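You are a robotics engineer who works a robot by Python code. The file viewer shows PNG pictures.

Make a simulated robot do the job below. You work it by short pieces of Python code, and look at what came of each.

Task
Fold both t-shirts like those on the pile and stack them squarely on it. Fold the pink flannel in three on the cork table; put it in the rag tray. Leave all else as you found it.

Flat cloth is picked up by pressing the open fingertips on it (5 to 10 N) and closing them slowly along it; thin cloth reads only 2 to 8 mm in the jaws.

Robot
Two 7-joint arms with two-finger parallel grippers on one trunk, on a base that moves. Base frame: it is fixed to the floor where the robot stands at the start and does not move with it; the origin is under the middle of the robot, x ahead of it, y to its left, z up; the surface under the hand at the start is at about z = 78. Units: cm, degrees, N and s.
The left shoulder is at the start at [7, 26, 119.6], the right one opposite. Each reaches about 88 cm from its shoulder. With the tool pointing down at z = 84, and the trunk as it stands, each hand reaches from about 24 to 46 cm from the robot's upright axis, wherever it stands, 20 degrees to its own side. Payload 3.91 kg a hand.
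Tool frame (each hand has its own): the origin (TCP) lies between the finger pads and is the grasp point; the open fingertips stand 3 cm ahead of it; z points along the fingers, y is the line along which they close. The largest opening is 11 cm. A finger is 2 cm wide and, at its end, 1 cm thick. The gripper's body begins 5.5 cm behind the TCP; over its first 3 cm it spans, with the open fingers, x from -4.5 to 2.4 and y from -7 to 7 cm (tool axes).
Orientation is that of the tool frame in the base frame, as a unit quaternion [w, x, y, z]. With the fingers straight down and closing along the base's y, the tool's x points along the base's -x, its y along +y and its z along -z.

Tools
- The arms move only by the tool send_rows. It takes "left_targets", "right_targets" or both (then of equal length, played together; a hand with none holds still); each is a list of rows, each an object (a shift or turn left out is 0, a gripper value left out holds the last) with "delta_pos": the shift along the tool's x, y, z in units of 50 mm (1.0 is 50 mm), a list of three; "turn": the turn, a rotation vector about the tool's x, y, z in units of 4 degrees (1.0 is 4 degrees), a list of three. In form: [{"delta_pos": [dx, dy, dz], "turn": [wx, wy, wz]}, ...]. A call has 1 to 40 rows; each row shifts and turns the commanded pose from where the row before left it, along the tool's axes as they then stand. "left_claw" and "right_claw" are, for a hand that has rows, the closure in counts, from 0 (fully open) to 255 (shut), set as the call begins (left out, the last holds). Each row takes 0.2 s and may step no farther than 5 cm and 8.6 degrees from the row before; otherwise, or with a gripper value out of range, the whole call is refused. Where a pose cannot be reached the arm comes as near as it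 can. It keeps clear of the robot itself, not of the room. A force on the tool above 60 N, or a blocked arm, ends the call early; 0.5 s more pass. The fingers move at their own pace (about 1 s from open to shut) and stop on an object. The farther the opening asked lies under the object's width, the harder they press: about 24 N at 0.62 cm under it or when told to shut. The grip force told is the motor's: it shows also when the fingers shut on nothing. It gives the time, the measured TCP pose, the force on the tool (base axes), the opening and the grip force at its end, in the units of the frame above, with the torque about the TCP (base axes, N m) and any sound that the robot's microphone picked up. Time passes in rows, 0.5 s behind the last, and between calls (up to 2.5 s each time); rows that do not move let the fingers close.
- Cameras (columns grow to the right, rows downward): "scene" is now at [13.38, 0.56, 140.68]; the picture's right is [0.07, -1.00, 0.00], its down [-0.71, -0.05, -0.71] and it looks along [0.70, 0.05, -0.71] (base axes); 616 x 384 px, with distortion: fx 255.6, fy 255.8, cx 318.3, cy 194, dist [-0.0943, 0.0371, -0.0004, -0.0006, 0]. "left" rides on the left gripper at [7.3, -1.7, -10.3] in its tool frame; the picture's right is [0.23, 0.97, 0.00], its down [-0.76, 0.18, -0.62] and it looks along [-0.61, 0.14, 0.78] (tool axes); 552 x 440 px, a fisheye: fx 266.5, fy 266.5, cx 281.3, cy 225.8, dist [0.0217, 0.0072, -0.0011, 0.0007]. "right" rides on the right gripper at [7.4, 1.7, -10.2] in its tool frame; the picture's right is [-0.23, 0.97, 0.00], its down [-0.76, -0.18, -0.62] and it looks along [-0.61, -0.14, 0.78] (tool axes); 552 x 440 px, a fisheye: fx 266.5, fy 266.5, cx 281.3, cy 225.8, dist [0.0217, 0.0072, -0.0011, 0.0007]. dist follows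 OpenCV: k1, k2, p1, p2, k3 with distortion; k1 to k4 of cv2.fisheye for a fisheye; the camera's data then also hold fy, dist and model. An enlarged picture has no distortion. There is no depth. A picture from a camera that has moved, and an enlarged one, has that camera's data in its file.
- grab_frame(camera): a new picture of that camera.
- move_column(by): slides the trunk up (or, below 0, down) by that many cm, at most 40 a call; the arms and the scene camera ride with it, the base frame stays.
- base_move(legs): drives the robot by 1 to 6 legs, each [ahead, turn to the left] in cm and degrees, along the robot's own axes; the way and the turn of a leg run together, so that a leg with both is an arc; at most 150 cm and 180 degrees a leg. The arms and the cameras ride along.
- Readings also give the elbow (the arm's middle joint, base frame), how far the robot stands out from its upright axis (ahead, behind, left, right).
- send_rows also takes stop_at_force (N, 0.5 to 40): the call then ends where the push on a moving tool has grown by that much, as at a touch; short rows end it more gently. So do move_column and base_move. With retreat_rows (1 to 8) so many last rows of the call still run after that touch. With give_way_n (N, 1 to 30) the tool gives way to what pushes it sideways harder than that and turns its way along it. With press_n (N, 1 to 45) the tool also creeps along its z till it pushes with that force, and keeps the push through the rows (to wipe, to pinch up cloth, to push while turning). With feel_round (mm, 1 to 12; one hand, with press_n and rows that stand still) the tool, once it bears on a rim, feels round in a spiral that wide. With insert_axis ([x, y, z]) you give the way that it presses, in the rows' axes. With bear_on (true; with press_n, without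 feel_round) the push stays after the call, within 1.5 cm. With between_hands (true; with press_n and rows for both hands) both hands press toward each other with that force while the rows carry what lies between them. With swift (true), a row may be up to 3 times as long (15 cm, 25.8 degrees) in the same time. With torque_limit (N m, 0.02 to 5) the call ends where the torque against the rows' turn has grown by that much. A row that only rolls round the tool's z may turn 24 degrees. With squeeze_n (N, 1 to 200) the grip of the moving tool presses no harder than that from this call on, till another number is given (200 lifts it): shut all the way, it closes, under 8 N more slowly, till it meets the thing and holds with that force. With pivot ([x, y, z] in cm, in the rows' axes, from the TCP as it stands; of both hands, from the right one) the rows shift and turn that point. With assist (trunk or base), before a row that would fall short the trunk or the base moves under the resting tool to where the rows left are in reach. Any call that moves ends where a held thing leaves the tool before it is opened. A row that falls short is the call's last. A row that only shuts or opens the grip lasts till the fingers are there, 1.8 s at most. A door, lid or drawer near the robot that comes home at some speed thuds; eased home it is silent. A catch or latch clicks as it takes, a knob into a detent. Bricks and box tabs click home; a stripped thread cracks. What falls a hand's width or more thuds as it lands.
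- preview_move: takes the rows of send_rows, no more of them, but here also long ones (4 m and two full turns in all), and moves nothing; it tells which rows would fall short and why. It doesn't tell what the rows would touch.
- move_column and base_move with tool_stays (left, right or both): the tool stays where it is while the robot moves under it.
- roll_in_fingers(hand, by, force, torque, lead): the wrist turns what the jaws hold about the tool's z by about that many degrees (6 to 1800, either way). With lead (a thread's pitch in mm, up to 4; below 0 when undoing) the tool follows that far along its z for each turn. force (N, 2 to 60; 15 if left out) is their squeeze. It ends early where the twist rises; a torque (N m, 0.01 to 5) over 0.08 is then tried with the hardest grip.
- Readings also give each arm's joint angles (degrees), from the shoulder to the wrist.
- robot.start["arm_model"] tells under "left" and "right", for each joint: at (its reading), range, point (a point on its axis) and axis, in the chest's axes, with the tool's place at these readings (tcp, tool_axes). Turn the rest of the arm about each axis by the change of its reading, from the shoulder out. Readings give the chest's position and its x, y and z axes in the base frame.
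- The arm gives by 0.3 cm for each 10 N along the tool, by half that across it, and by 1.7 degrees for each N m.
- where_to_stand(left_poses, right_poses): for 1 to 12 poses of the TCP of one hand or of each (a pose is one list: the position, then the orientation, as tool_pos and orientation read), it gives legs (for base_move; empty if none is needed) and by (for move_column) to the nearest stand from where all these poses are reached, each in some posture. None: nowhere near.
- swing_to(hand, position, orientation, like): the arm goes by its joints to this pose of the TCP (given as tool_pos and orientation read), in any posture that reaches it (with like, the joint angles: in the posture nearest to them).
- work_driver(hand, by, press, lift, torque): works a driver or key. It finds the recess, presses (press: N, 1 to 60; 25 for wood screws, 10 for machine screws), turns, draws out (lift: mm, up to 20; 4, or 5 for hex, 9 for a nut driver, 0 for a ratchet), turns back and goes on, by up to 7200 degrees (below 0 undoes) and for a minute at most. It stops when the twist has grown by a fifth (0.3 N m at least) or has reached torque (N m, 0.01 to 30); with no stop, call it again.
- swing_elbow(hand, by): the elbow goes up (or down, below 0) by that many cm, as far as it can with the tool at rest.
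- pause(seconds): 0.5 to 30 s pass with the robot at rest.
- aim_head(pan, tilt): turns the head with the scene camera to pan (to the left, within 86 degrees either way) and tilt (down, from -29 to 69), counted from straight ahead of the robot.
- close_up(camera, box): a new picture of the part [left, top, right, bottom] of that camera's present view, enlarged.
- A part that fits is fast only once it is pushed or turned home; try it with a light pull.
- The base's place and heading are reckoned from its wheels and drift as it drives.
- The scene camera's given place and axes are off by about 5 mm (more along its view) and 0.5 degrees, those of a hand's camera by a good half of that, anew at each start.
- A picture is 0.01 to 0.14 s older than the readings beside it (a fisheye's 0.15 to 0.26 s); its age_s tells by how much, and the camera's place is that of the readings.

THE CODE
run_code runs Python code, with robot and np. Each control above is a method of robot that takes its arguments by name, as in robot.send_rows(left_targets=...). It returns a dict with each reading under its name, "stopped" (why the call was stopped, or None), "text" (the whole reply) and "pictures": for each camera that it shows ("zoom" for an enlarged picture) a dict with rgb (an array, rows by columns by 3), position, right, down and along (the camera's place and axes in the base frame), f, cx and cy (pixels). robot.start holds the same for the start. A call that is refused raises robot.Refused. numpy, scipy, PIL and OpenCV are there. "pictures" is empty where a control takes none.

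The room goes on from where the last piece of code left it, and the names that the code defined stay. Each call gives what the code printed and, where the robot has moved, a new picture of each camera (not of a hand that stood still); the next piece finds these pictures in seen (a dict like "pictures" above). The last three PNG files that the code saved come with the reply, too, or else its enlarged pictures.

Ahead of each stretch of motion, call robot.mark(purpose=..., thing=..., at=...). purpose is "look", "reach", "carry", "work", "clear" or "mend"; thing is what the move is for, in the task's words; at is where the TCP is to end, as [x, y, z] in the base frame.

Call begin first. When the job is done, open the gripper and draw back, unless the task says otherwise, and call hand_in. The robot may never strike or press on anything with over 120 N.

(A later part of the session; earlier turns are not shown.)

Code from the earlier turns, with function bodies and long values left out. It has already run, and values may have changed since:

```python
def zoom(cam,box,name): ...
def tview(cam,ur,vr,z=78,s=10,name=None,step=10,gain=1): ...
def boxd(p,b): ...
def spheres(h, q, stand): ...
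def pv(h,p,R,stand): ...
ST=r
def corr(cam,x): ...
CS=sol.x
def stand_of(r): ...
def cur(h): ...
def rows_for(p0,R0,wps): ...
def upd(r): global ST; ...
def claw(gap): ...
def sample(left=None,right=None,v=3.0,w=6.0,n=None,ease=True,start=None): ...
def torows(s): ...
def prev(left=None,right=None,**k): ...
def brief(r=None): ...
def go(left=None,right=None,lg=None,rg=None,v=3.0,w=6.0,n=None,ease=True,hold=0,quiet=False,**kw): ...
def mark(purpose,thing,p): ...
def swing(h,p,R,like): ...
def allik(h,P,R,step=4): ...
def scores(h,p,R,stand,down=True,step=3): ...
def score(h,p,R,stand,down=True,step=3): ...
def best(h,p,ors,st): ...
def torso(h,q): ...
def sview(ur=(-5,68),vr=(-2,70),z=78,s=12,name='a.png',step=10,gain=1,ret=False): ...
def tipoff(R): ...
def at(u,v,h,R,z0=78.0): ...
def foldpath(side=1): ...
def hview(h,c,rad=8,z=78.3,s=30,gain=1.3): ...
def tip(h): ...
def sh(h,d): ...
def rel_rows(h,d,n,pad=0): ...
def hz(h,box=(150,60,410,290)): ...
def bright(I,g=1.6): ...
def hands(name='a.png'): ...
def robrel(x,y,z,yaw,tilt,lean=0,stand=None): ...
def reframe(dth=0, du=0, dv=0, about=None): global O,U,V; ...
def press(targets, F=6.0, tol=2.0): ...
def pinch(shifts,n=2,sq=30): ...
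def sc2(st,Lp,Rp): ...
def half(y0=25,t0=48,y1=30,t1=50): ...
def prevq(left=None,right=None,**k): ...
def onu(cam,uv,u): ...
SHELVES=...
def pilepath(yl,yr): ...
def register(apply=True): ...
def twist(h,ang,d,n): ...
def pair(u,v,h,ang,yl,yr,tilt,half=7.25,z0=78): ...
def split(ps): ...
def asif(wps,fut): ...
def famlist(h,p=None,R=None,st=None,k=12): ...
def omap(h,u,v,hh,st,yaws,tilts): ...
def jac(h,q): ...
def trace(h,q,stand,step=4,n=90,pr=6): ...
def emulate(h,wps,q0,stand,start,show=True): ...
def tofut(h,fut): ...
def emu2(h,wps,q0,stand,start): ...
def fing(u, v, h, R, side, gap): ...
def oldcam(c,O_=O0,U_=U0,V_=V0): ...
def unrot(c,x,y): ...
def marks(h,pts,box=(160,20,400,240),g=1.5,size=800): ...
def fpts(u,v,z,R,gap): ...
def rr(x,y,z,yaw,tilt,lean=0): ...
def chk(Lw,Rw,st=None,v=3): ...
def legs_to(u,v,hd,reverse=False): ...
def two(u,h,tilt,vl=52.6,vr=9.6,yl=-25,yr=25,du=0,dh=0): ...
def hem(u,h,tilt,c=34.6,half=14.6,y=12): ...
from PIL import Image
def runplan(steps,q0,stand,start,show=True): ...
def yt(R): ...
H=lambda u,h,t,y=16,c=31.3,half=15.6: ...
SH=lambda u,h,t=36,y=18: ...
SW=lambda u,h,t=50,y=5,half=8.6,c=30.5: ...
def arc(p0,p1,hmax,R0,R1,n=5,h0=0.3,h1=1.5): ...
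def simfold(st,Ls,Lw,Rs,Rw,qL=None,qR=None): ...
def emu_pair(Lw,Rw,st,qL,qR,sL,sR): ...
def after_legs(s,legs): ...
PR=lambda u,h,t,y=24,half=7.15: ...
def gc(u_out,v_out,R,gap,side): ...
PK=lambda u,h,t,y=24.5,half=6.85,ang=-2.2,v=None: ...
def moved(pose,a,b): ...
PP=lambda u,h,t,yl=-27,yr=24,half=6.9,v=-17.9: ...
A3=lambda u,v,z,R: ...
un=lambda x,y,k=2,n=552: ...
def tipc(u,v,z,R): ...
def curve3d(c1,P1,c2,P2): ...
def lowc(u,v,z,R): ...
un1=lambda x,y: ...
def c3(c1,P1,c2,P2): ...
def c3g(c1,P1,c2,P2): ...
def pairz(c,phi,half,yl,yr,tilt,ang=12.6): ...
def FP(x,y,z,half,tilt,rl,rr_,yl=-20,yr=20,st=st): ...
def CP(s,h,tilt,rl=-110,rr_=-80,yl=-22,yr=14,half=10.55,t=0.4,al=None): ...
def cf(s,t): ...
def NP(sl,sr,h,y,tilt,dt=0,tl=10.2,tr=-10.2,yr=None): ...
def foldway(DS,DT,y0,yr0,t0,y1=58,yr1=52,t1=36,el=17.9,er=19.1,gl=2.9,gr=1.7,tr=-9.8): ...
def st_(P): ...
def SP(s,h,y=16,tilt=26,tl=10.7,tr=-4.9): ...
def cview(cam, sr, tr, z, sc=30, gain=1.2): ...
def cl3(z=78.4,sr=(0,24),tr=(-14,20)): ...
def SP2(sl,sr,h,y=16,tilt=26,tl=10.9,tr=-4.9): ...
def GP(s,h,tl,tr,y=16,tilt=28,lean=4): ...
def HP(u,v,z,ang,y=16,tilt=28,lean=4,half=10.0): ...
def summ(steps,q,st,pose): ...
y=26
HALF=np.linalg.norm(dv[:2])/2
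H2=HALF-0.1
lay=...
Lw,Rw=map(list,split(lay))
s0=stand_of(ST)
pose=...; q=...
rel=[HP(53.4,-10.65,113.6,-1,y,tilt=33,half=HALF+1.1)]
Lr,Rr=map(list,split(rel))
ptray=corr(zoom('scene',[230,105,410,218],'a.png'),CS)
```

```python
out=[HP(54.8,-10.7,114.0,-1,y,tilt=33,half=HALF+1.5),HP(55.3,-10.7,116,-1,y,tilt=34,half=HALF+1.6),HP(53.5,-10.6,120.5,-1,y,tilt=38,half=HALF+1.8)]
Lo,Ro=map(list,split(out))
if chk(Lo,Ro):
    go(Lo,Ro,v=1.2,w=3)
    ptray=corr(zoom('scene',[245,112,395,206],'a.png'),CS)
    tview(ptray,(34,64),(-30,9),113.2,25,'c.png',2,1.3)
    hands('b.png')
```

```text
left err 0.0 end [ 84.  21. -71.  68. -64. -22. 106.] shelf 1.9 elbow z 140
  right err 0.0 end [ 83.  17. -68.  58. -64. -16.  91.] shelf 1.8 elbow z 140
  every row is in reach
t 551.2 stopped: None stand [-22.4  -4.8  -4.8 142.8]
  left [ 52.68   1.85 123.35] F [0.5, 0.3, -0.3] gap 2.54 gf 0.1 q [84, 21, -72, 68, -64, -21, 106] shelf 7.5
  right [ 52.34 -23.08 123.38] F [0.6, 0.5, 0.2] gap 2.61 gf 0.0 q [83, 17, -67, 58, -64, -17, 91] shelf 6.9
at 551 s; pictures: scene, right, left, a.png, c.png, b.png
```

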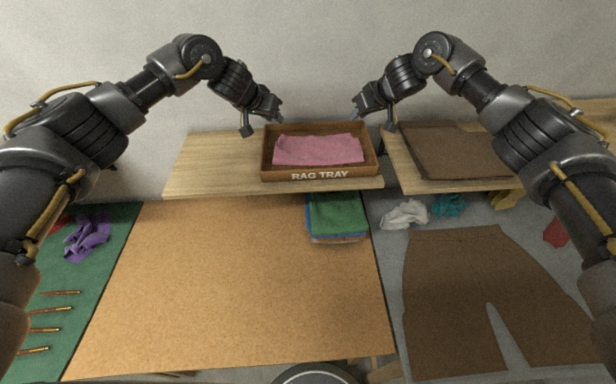

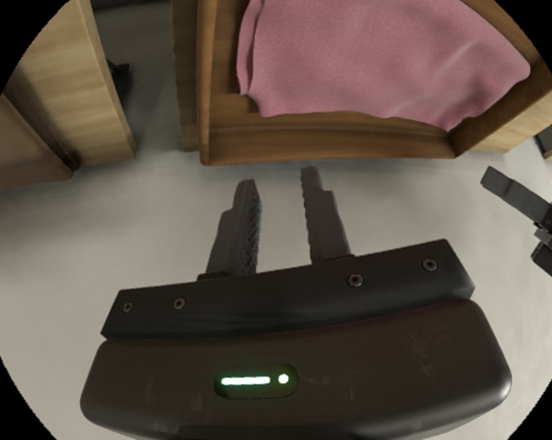

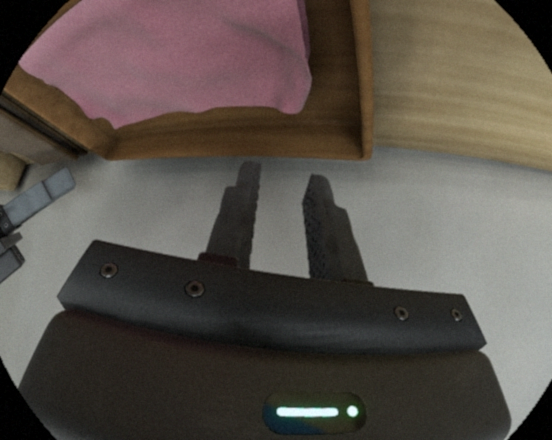

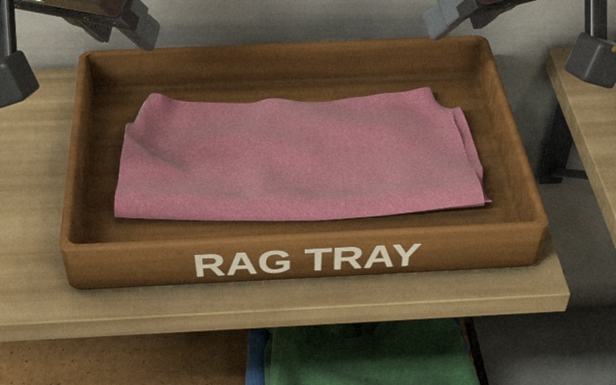

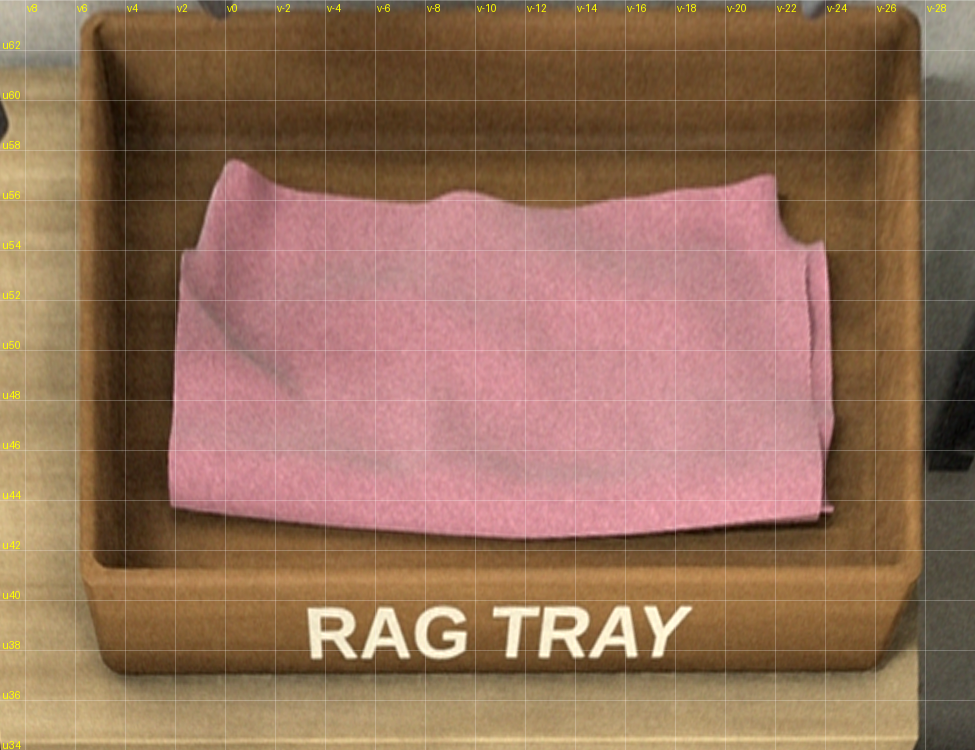

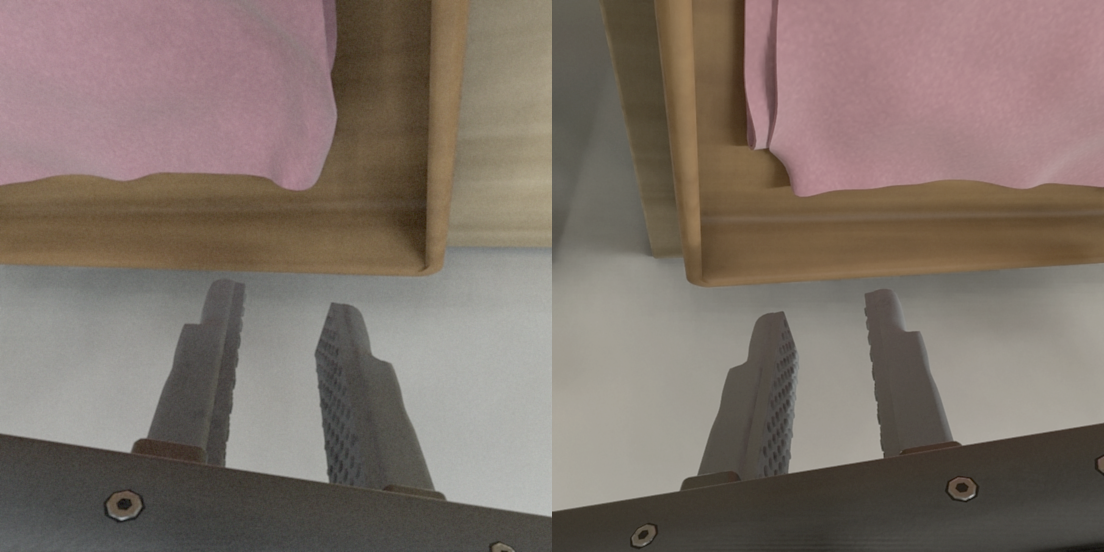

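```python
back=[HP(45,-9.5,126,-3,y,tilt=46,half=14),HP(32,-8.5,128,-4,y,tilt=55,half=18)]
Lb,Rb=map(list,split(back))
if chk(Lb,Rb):
    mark('clear','pink flannel',Lb[-1][0])
    go(Lb,Rb,lg=11,rg=11,v=2.5,w=4)
    ptray=corr(zoom('scene',[245,112,395,206],'a.png'),CS)
    zoom('scene',[270,175,400,256],'b.png')
```

```text
left err 0.0 end [ 81.  50. -64. 137. -74. -35. 144.] shelf 7.9 elbow z 140
  right err 0.0 end [ 77.  46. -57. 136. -79. -35. 143.] shelf 7.3 elbow z 138
  every row is in reach
t 554.1 stopped: None stand [-22.4  -4.8  -4.8 142.7]
  left [ 31.58  10.62 130.24] F [0.4, -0.1, -0.1] gap 11.01 gf 0.0 q [85, 51, -69, 138, -70, -35, 143] shelf 16.5
  right [ 28.92 -27.33 130.34] F [0.7, 0.2, 0.6] gap 11.01 gf 0.1 q [84, 48, -68, 136, -72, -35, 143] shelf 13.1
at 554 s; pictures: scene, right, left, a.png, b.png
```

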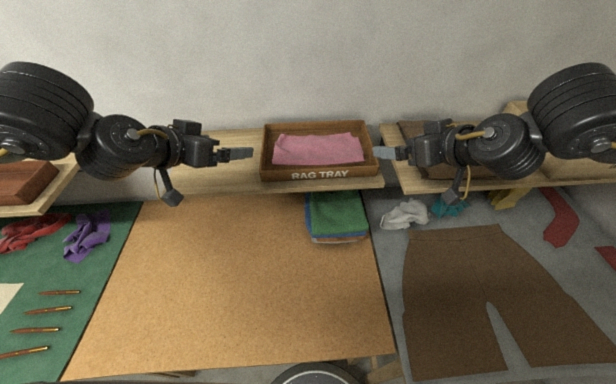

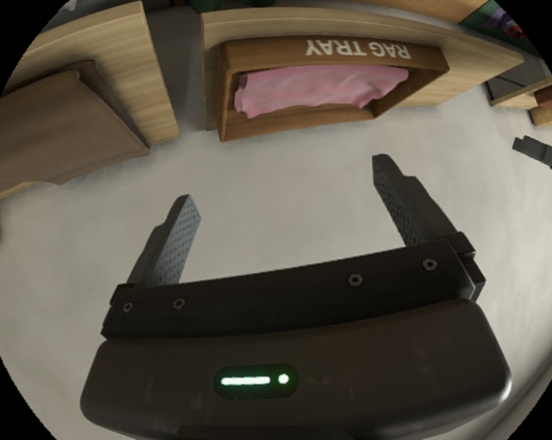

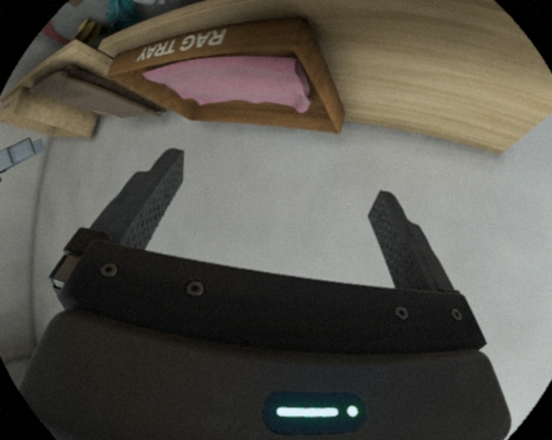

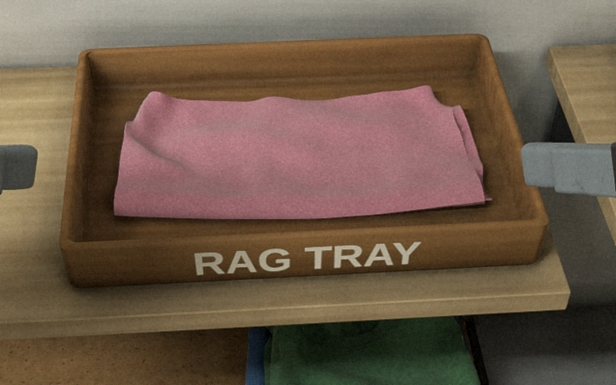

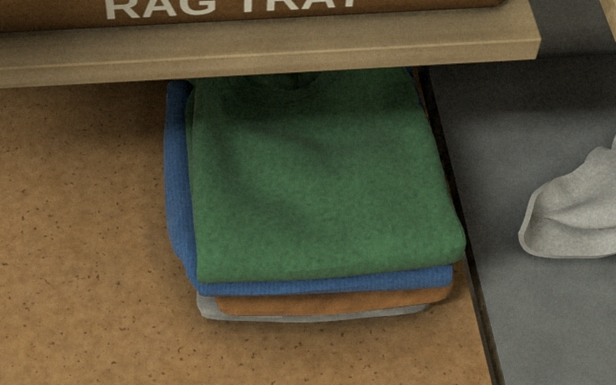

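```python
s=robot.start['pictures']['scene']; n=robot.grab_frame(camera='scene')['pictures']['scene']
I=Image.new('RGB',(1232,1536))
I.paste(Image.fromarray(s['rgb']).resize((1232,768),Image.LANCZOS),(0,0)); I.paste(Image.fromarray(n['rgb']).resize((1232,768),Image.LANCZOS),(0,768)); I.save('a.png')
```

```text
at 554 s; pictures: a.png
```

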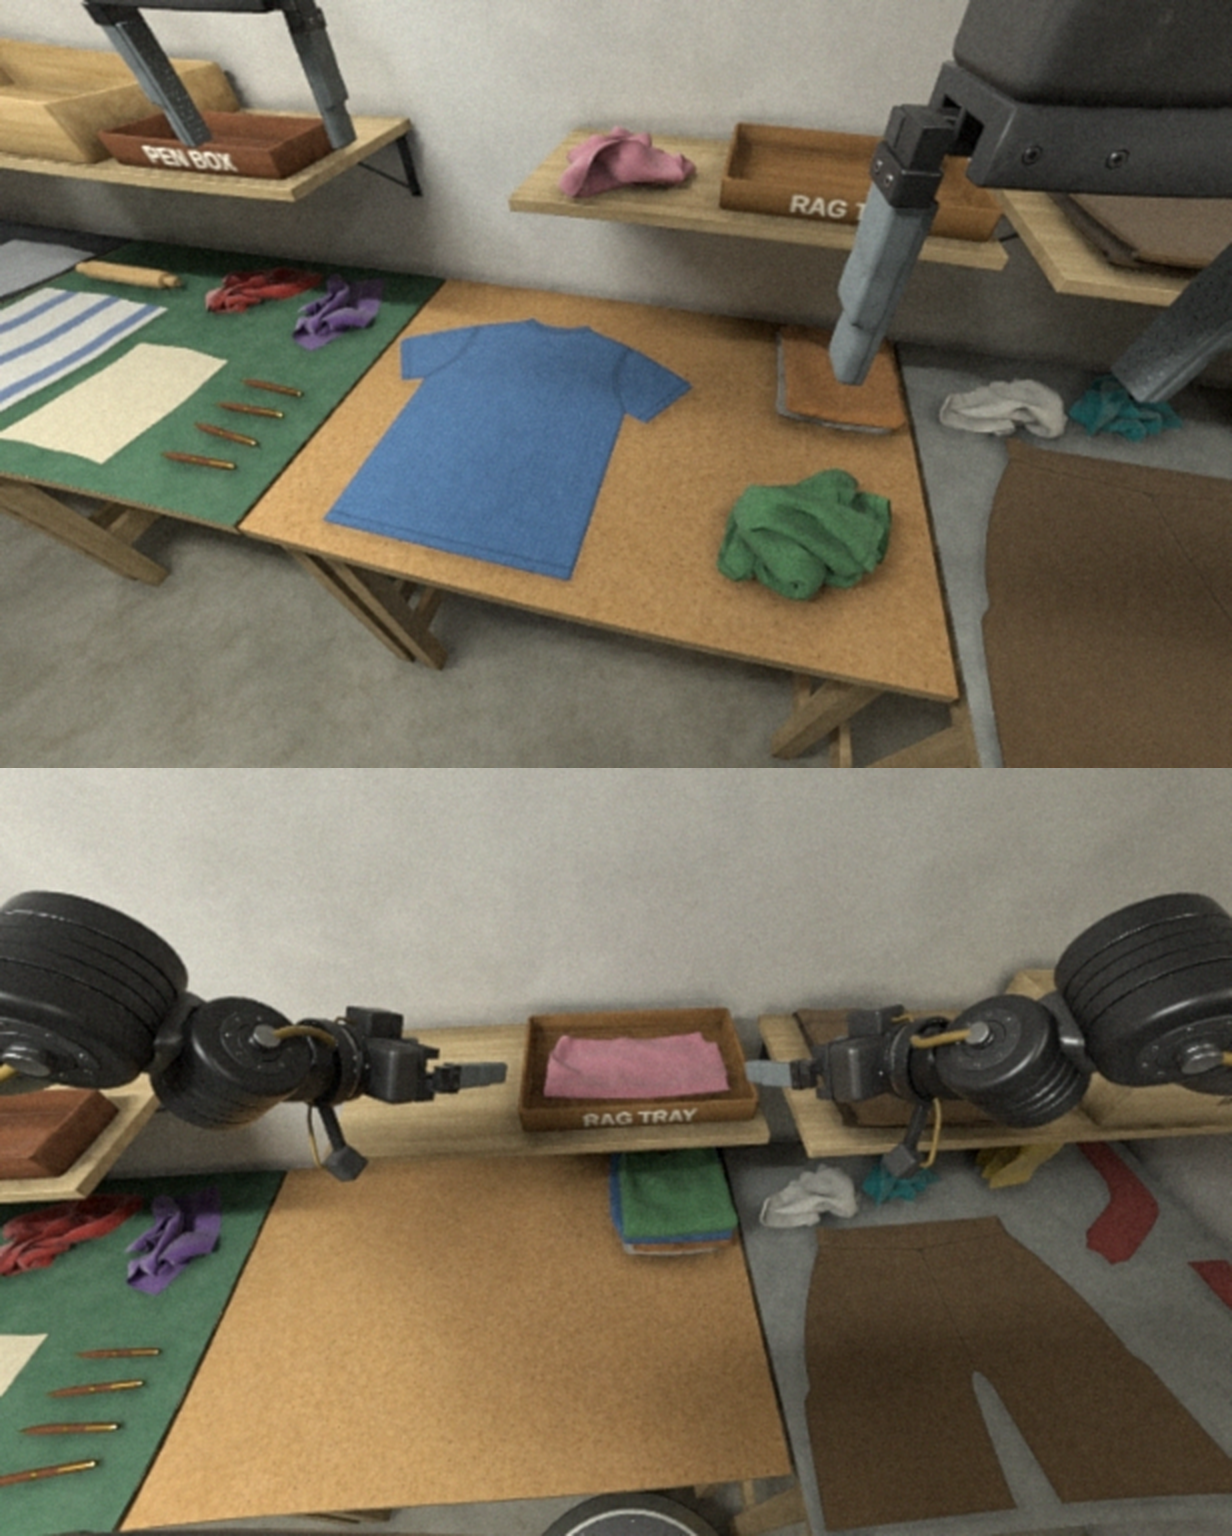

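Request:
hand_in()

```text
Handed in.
```

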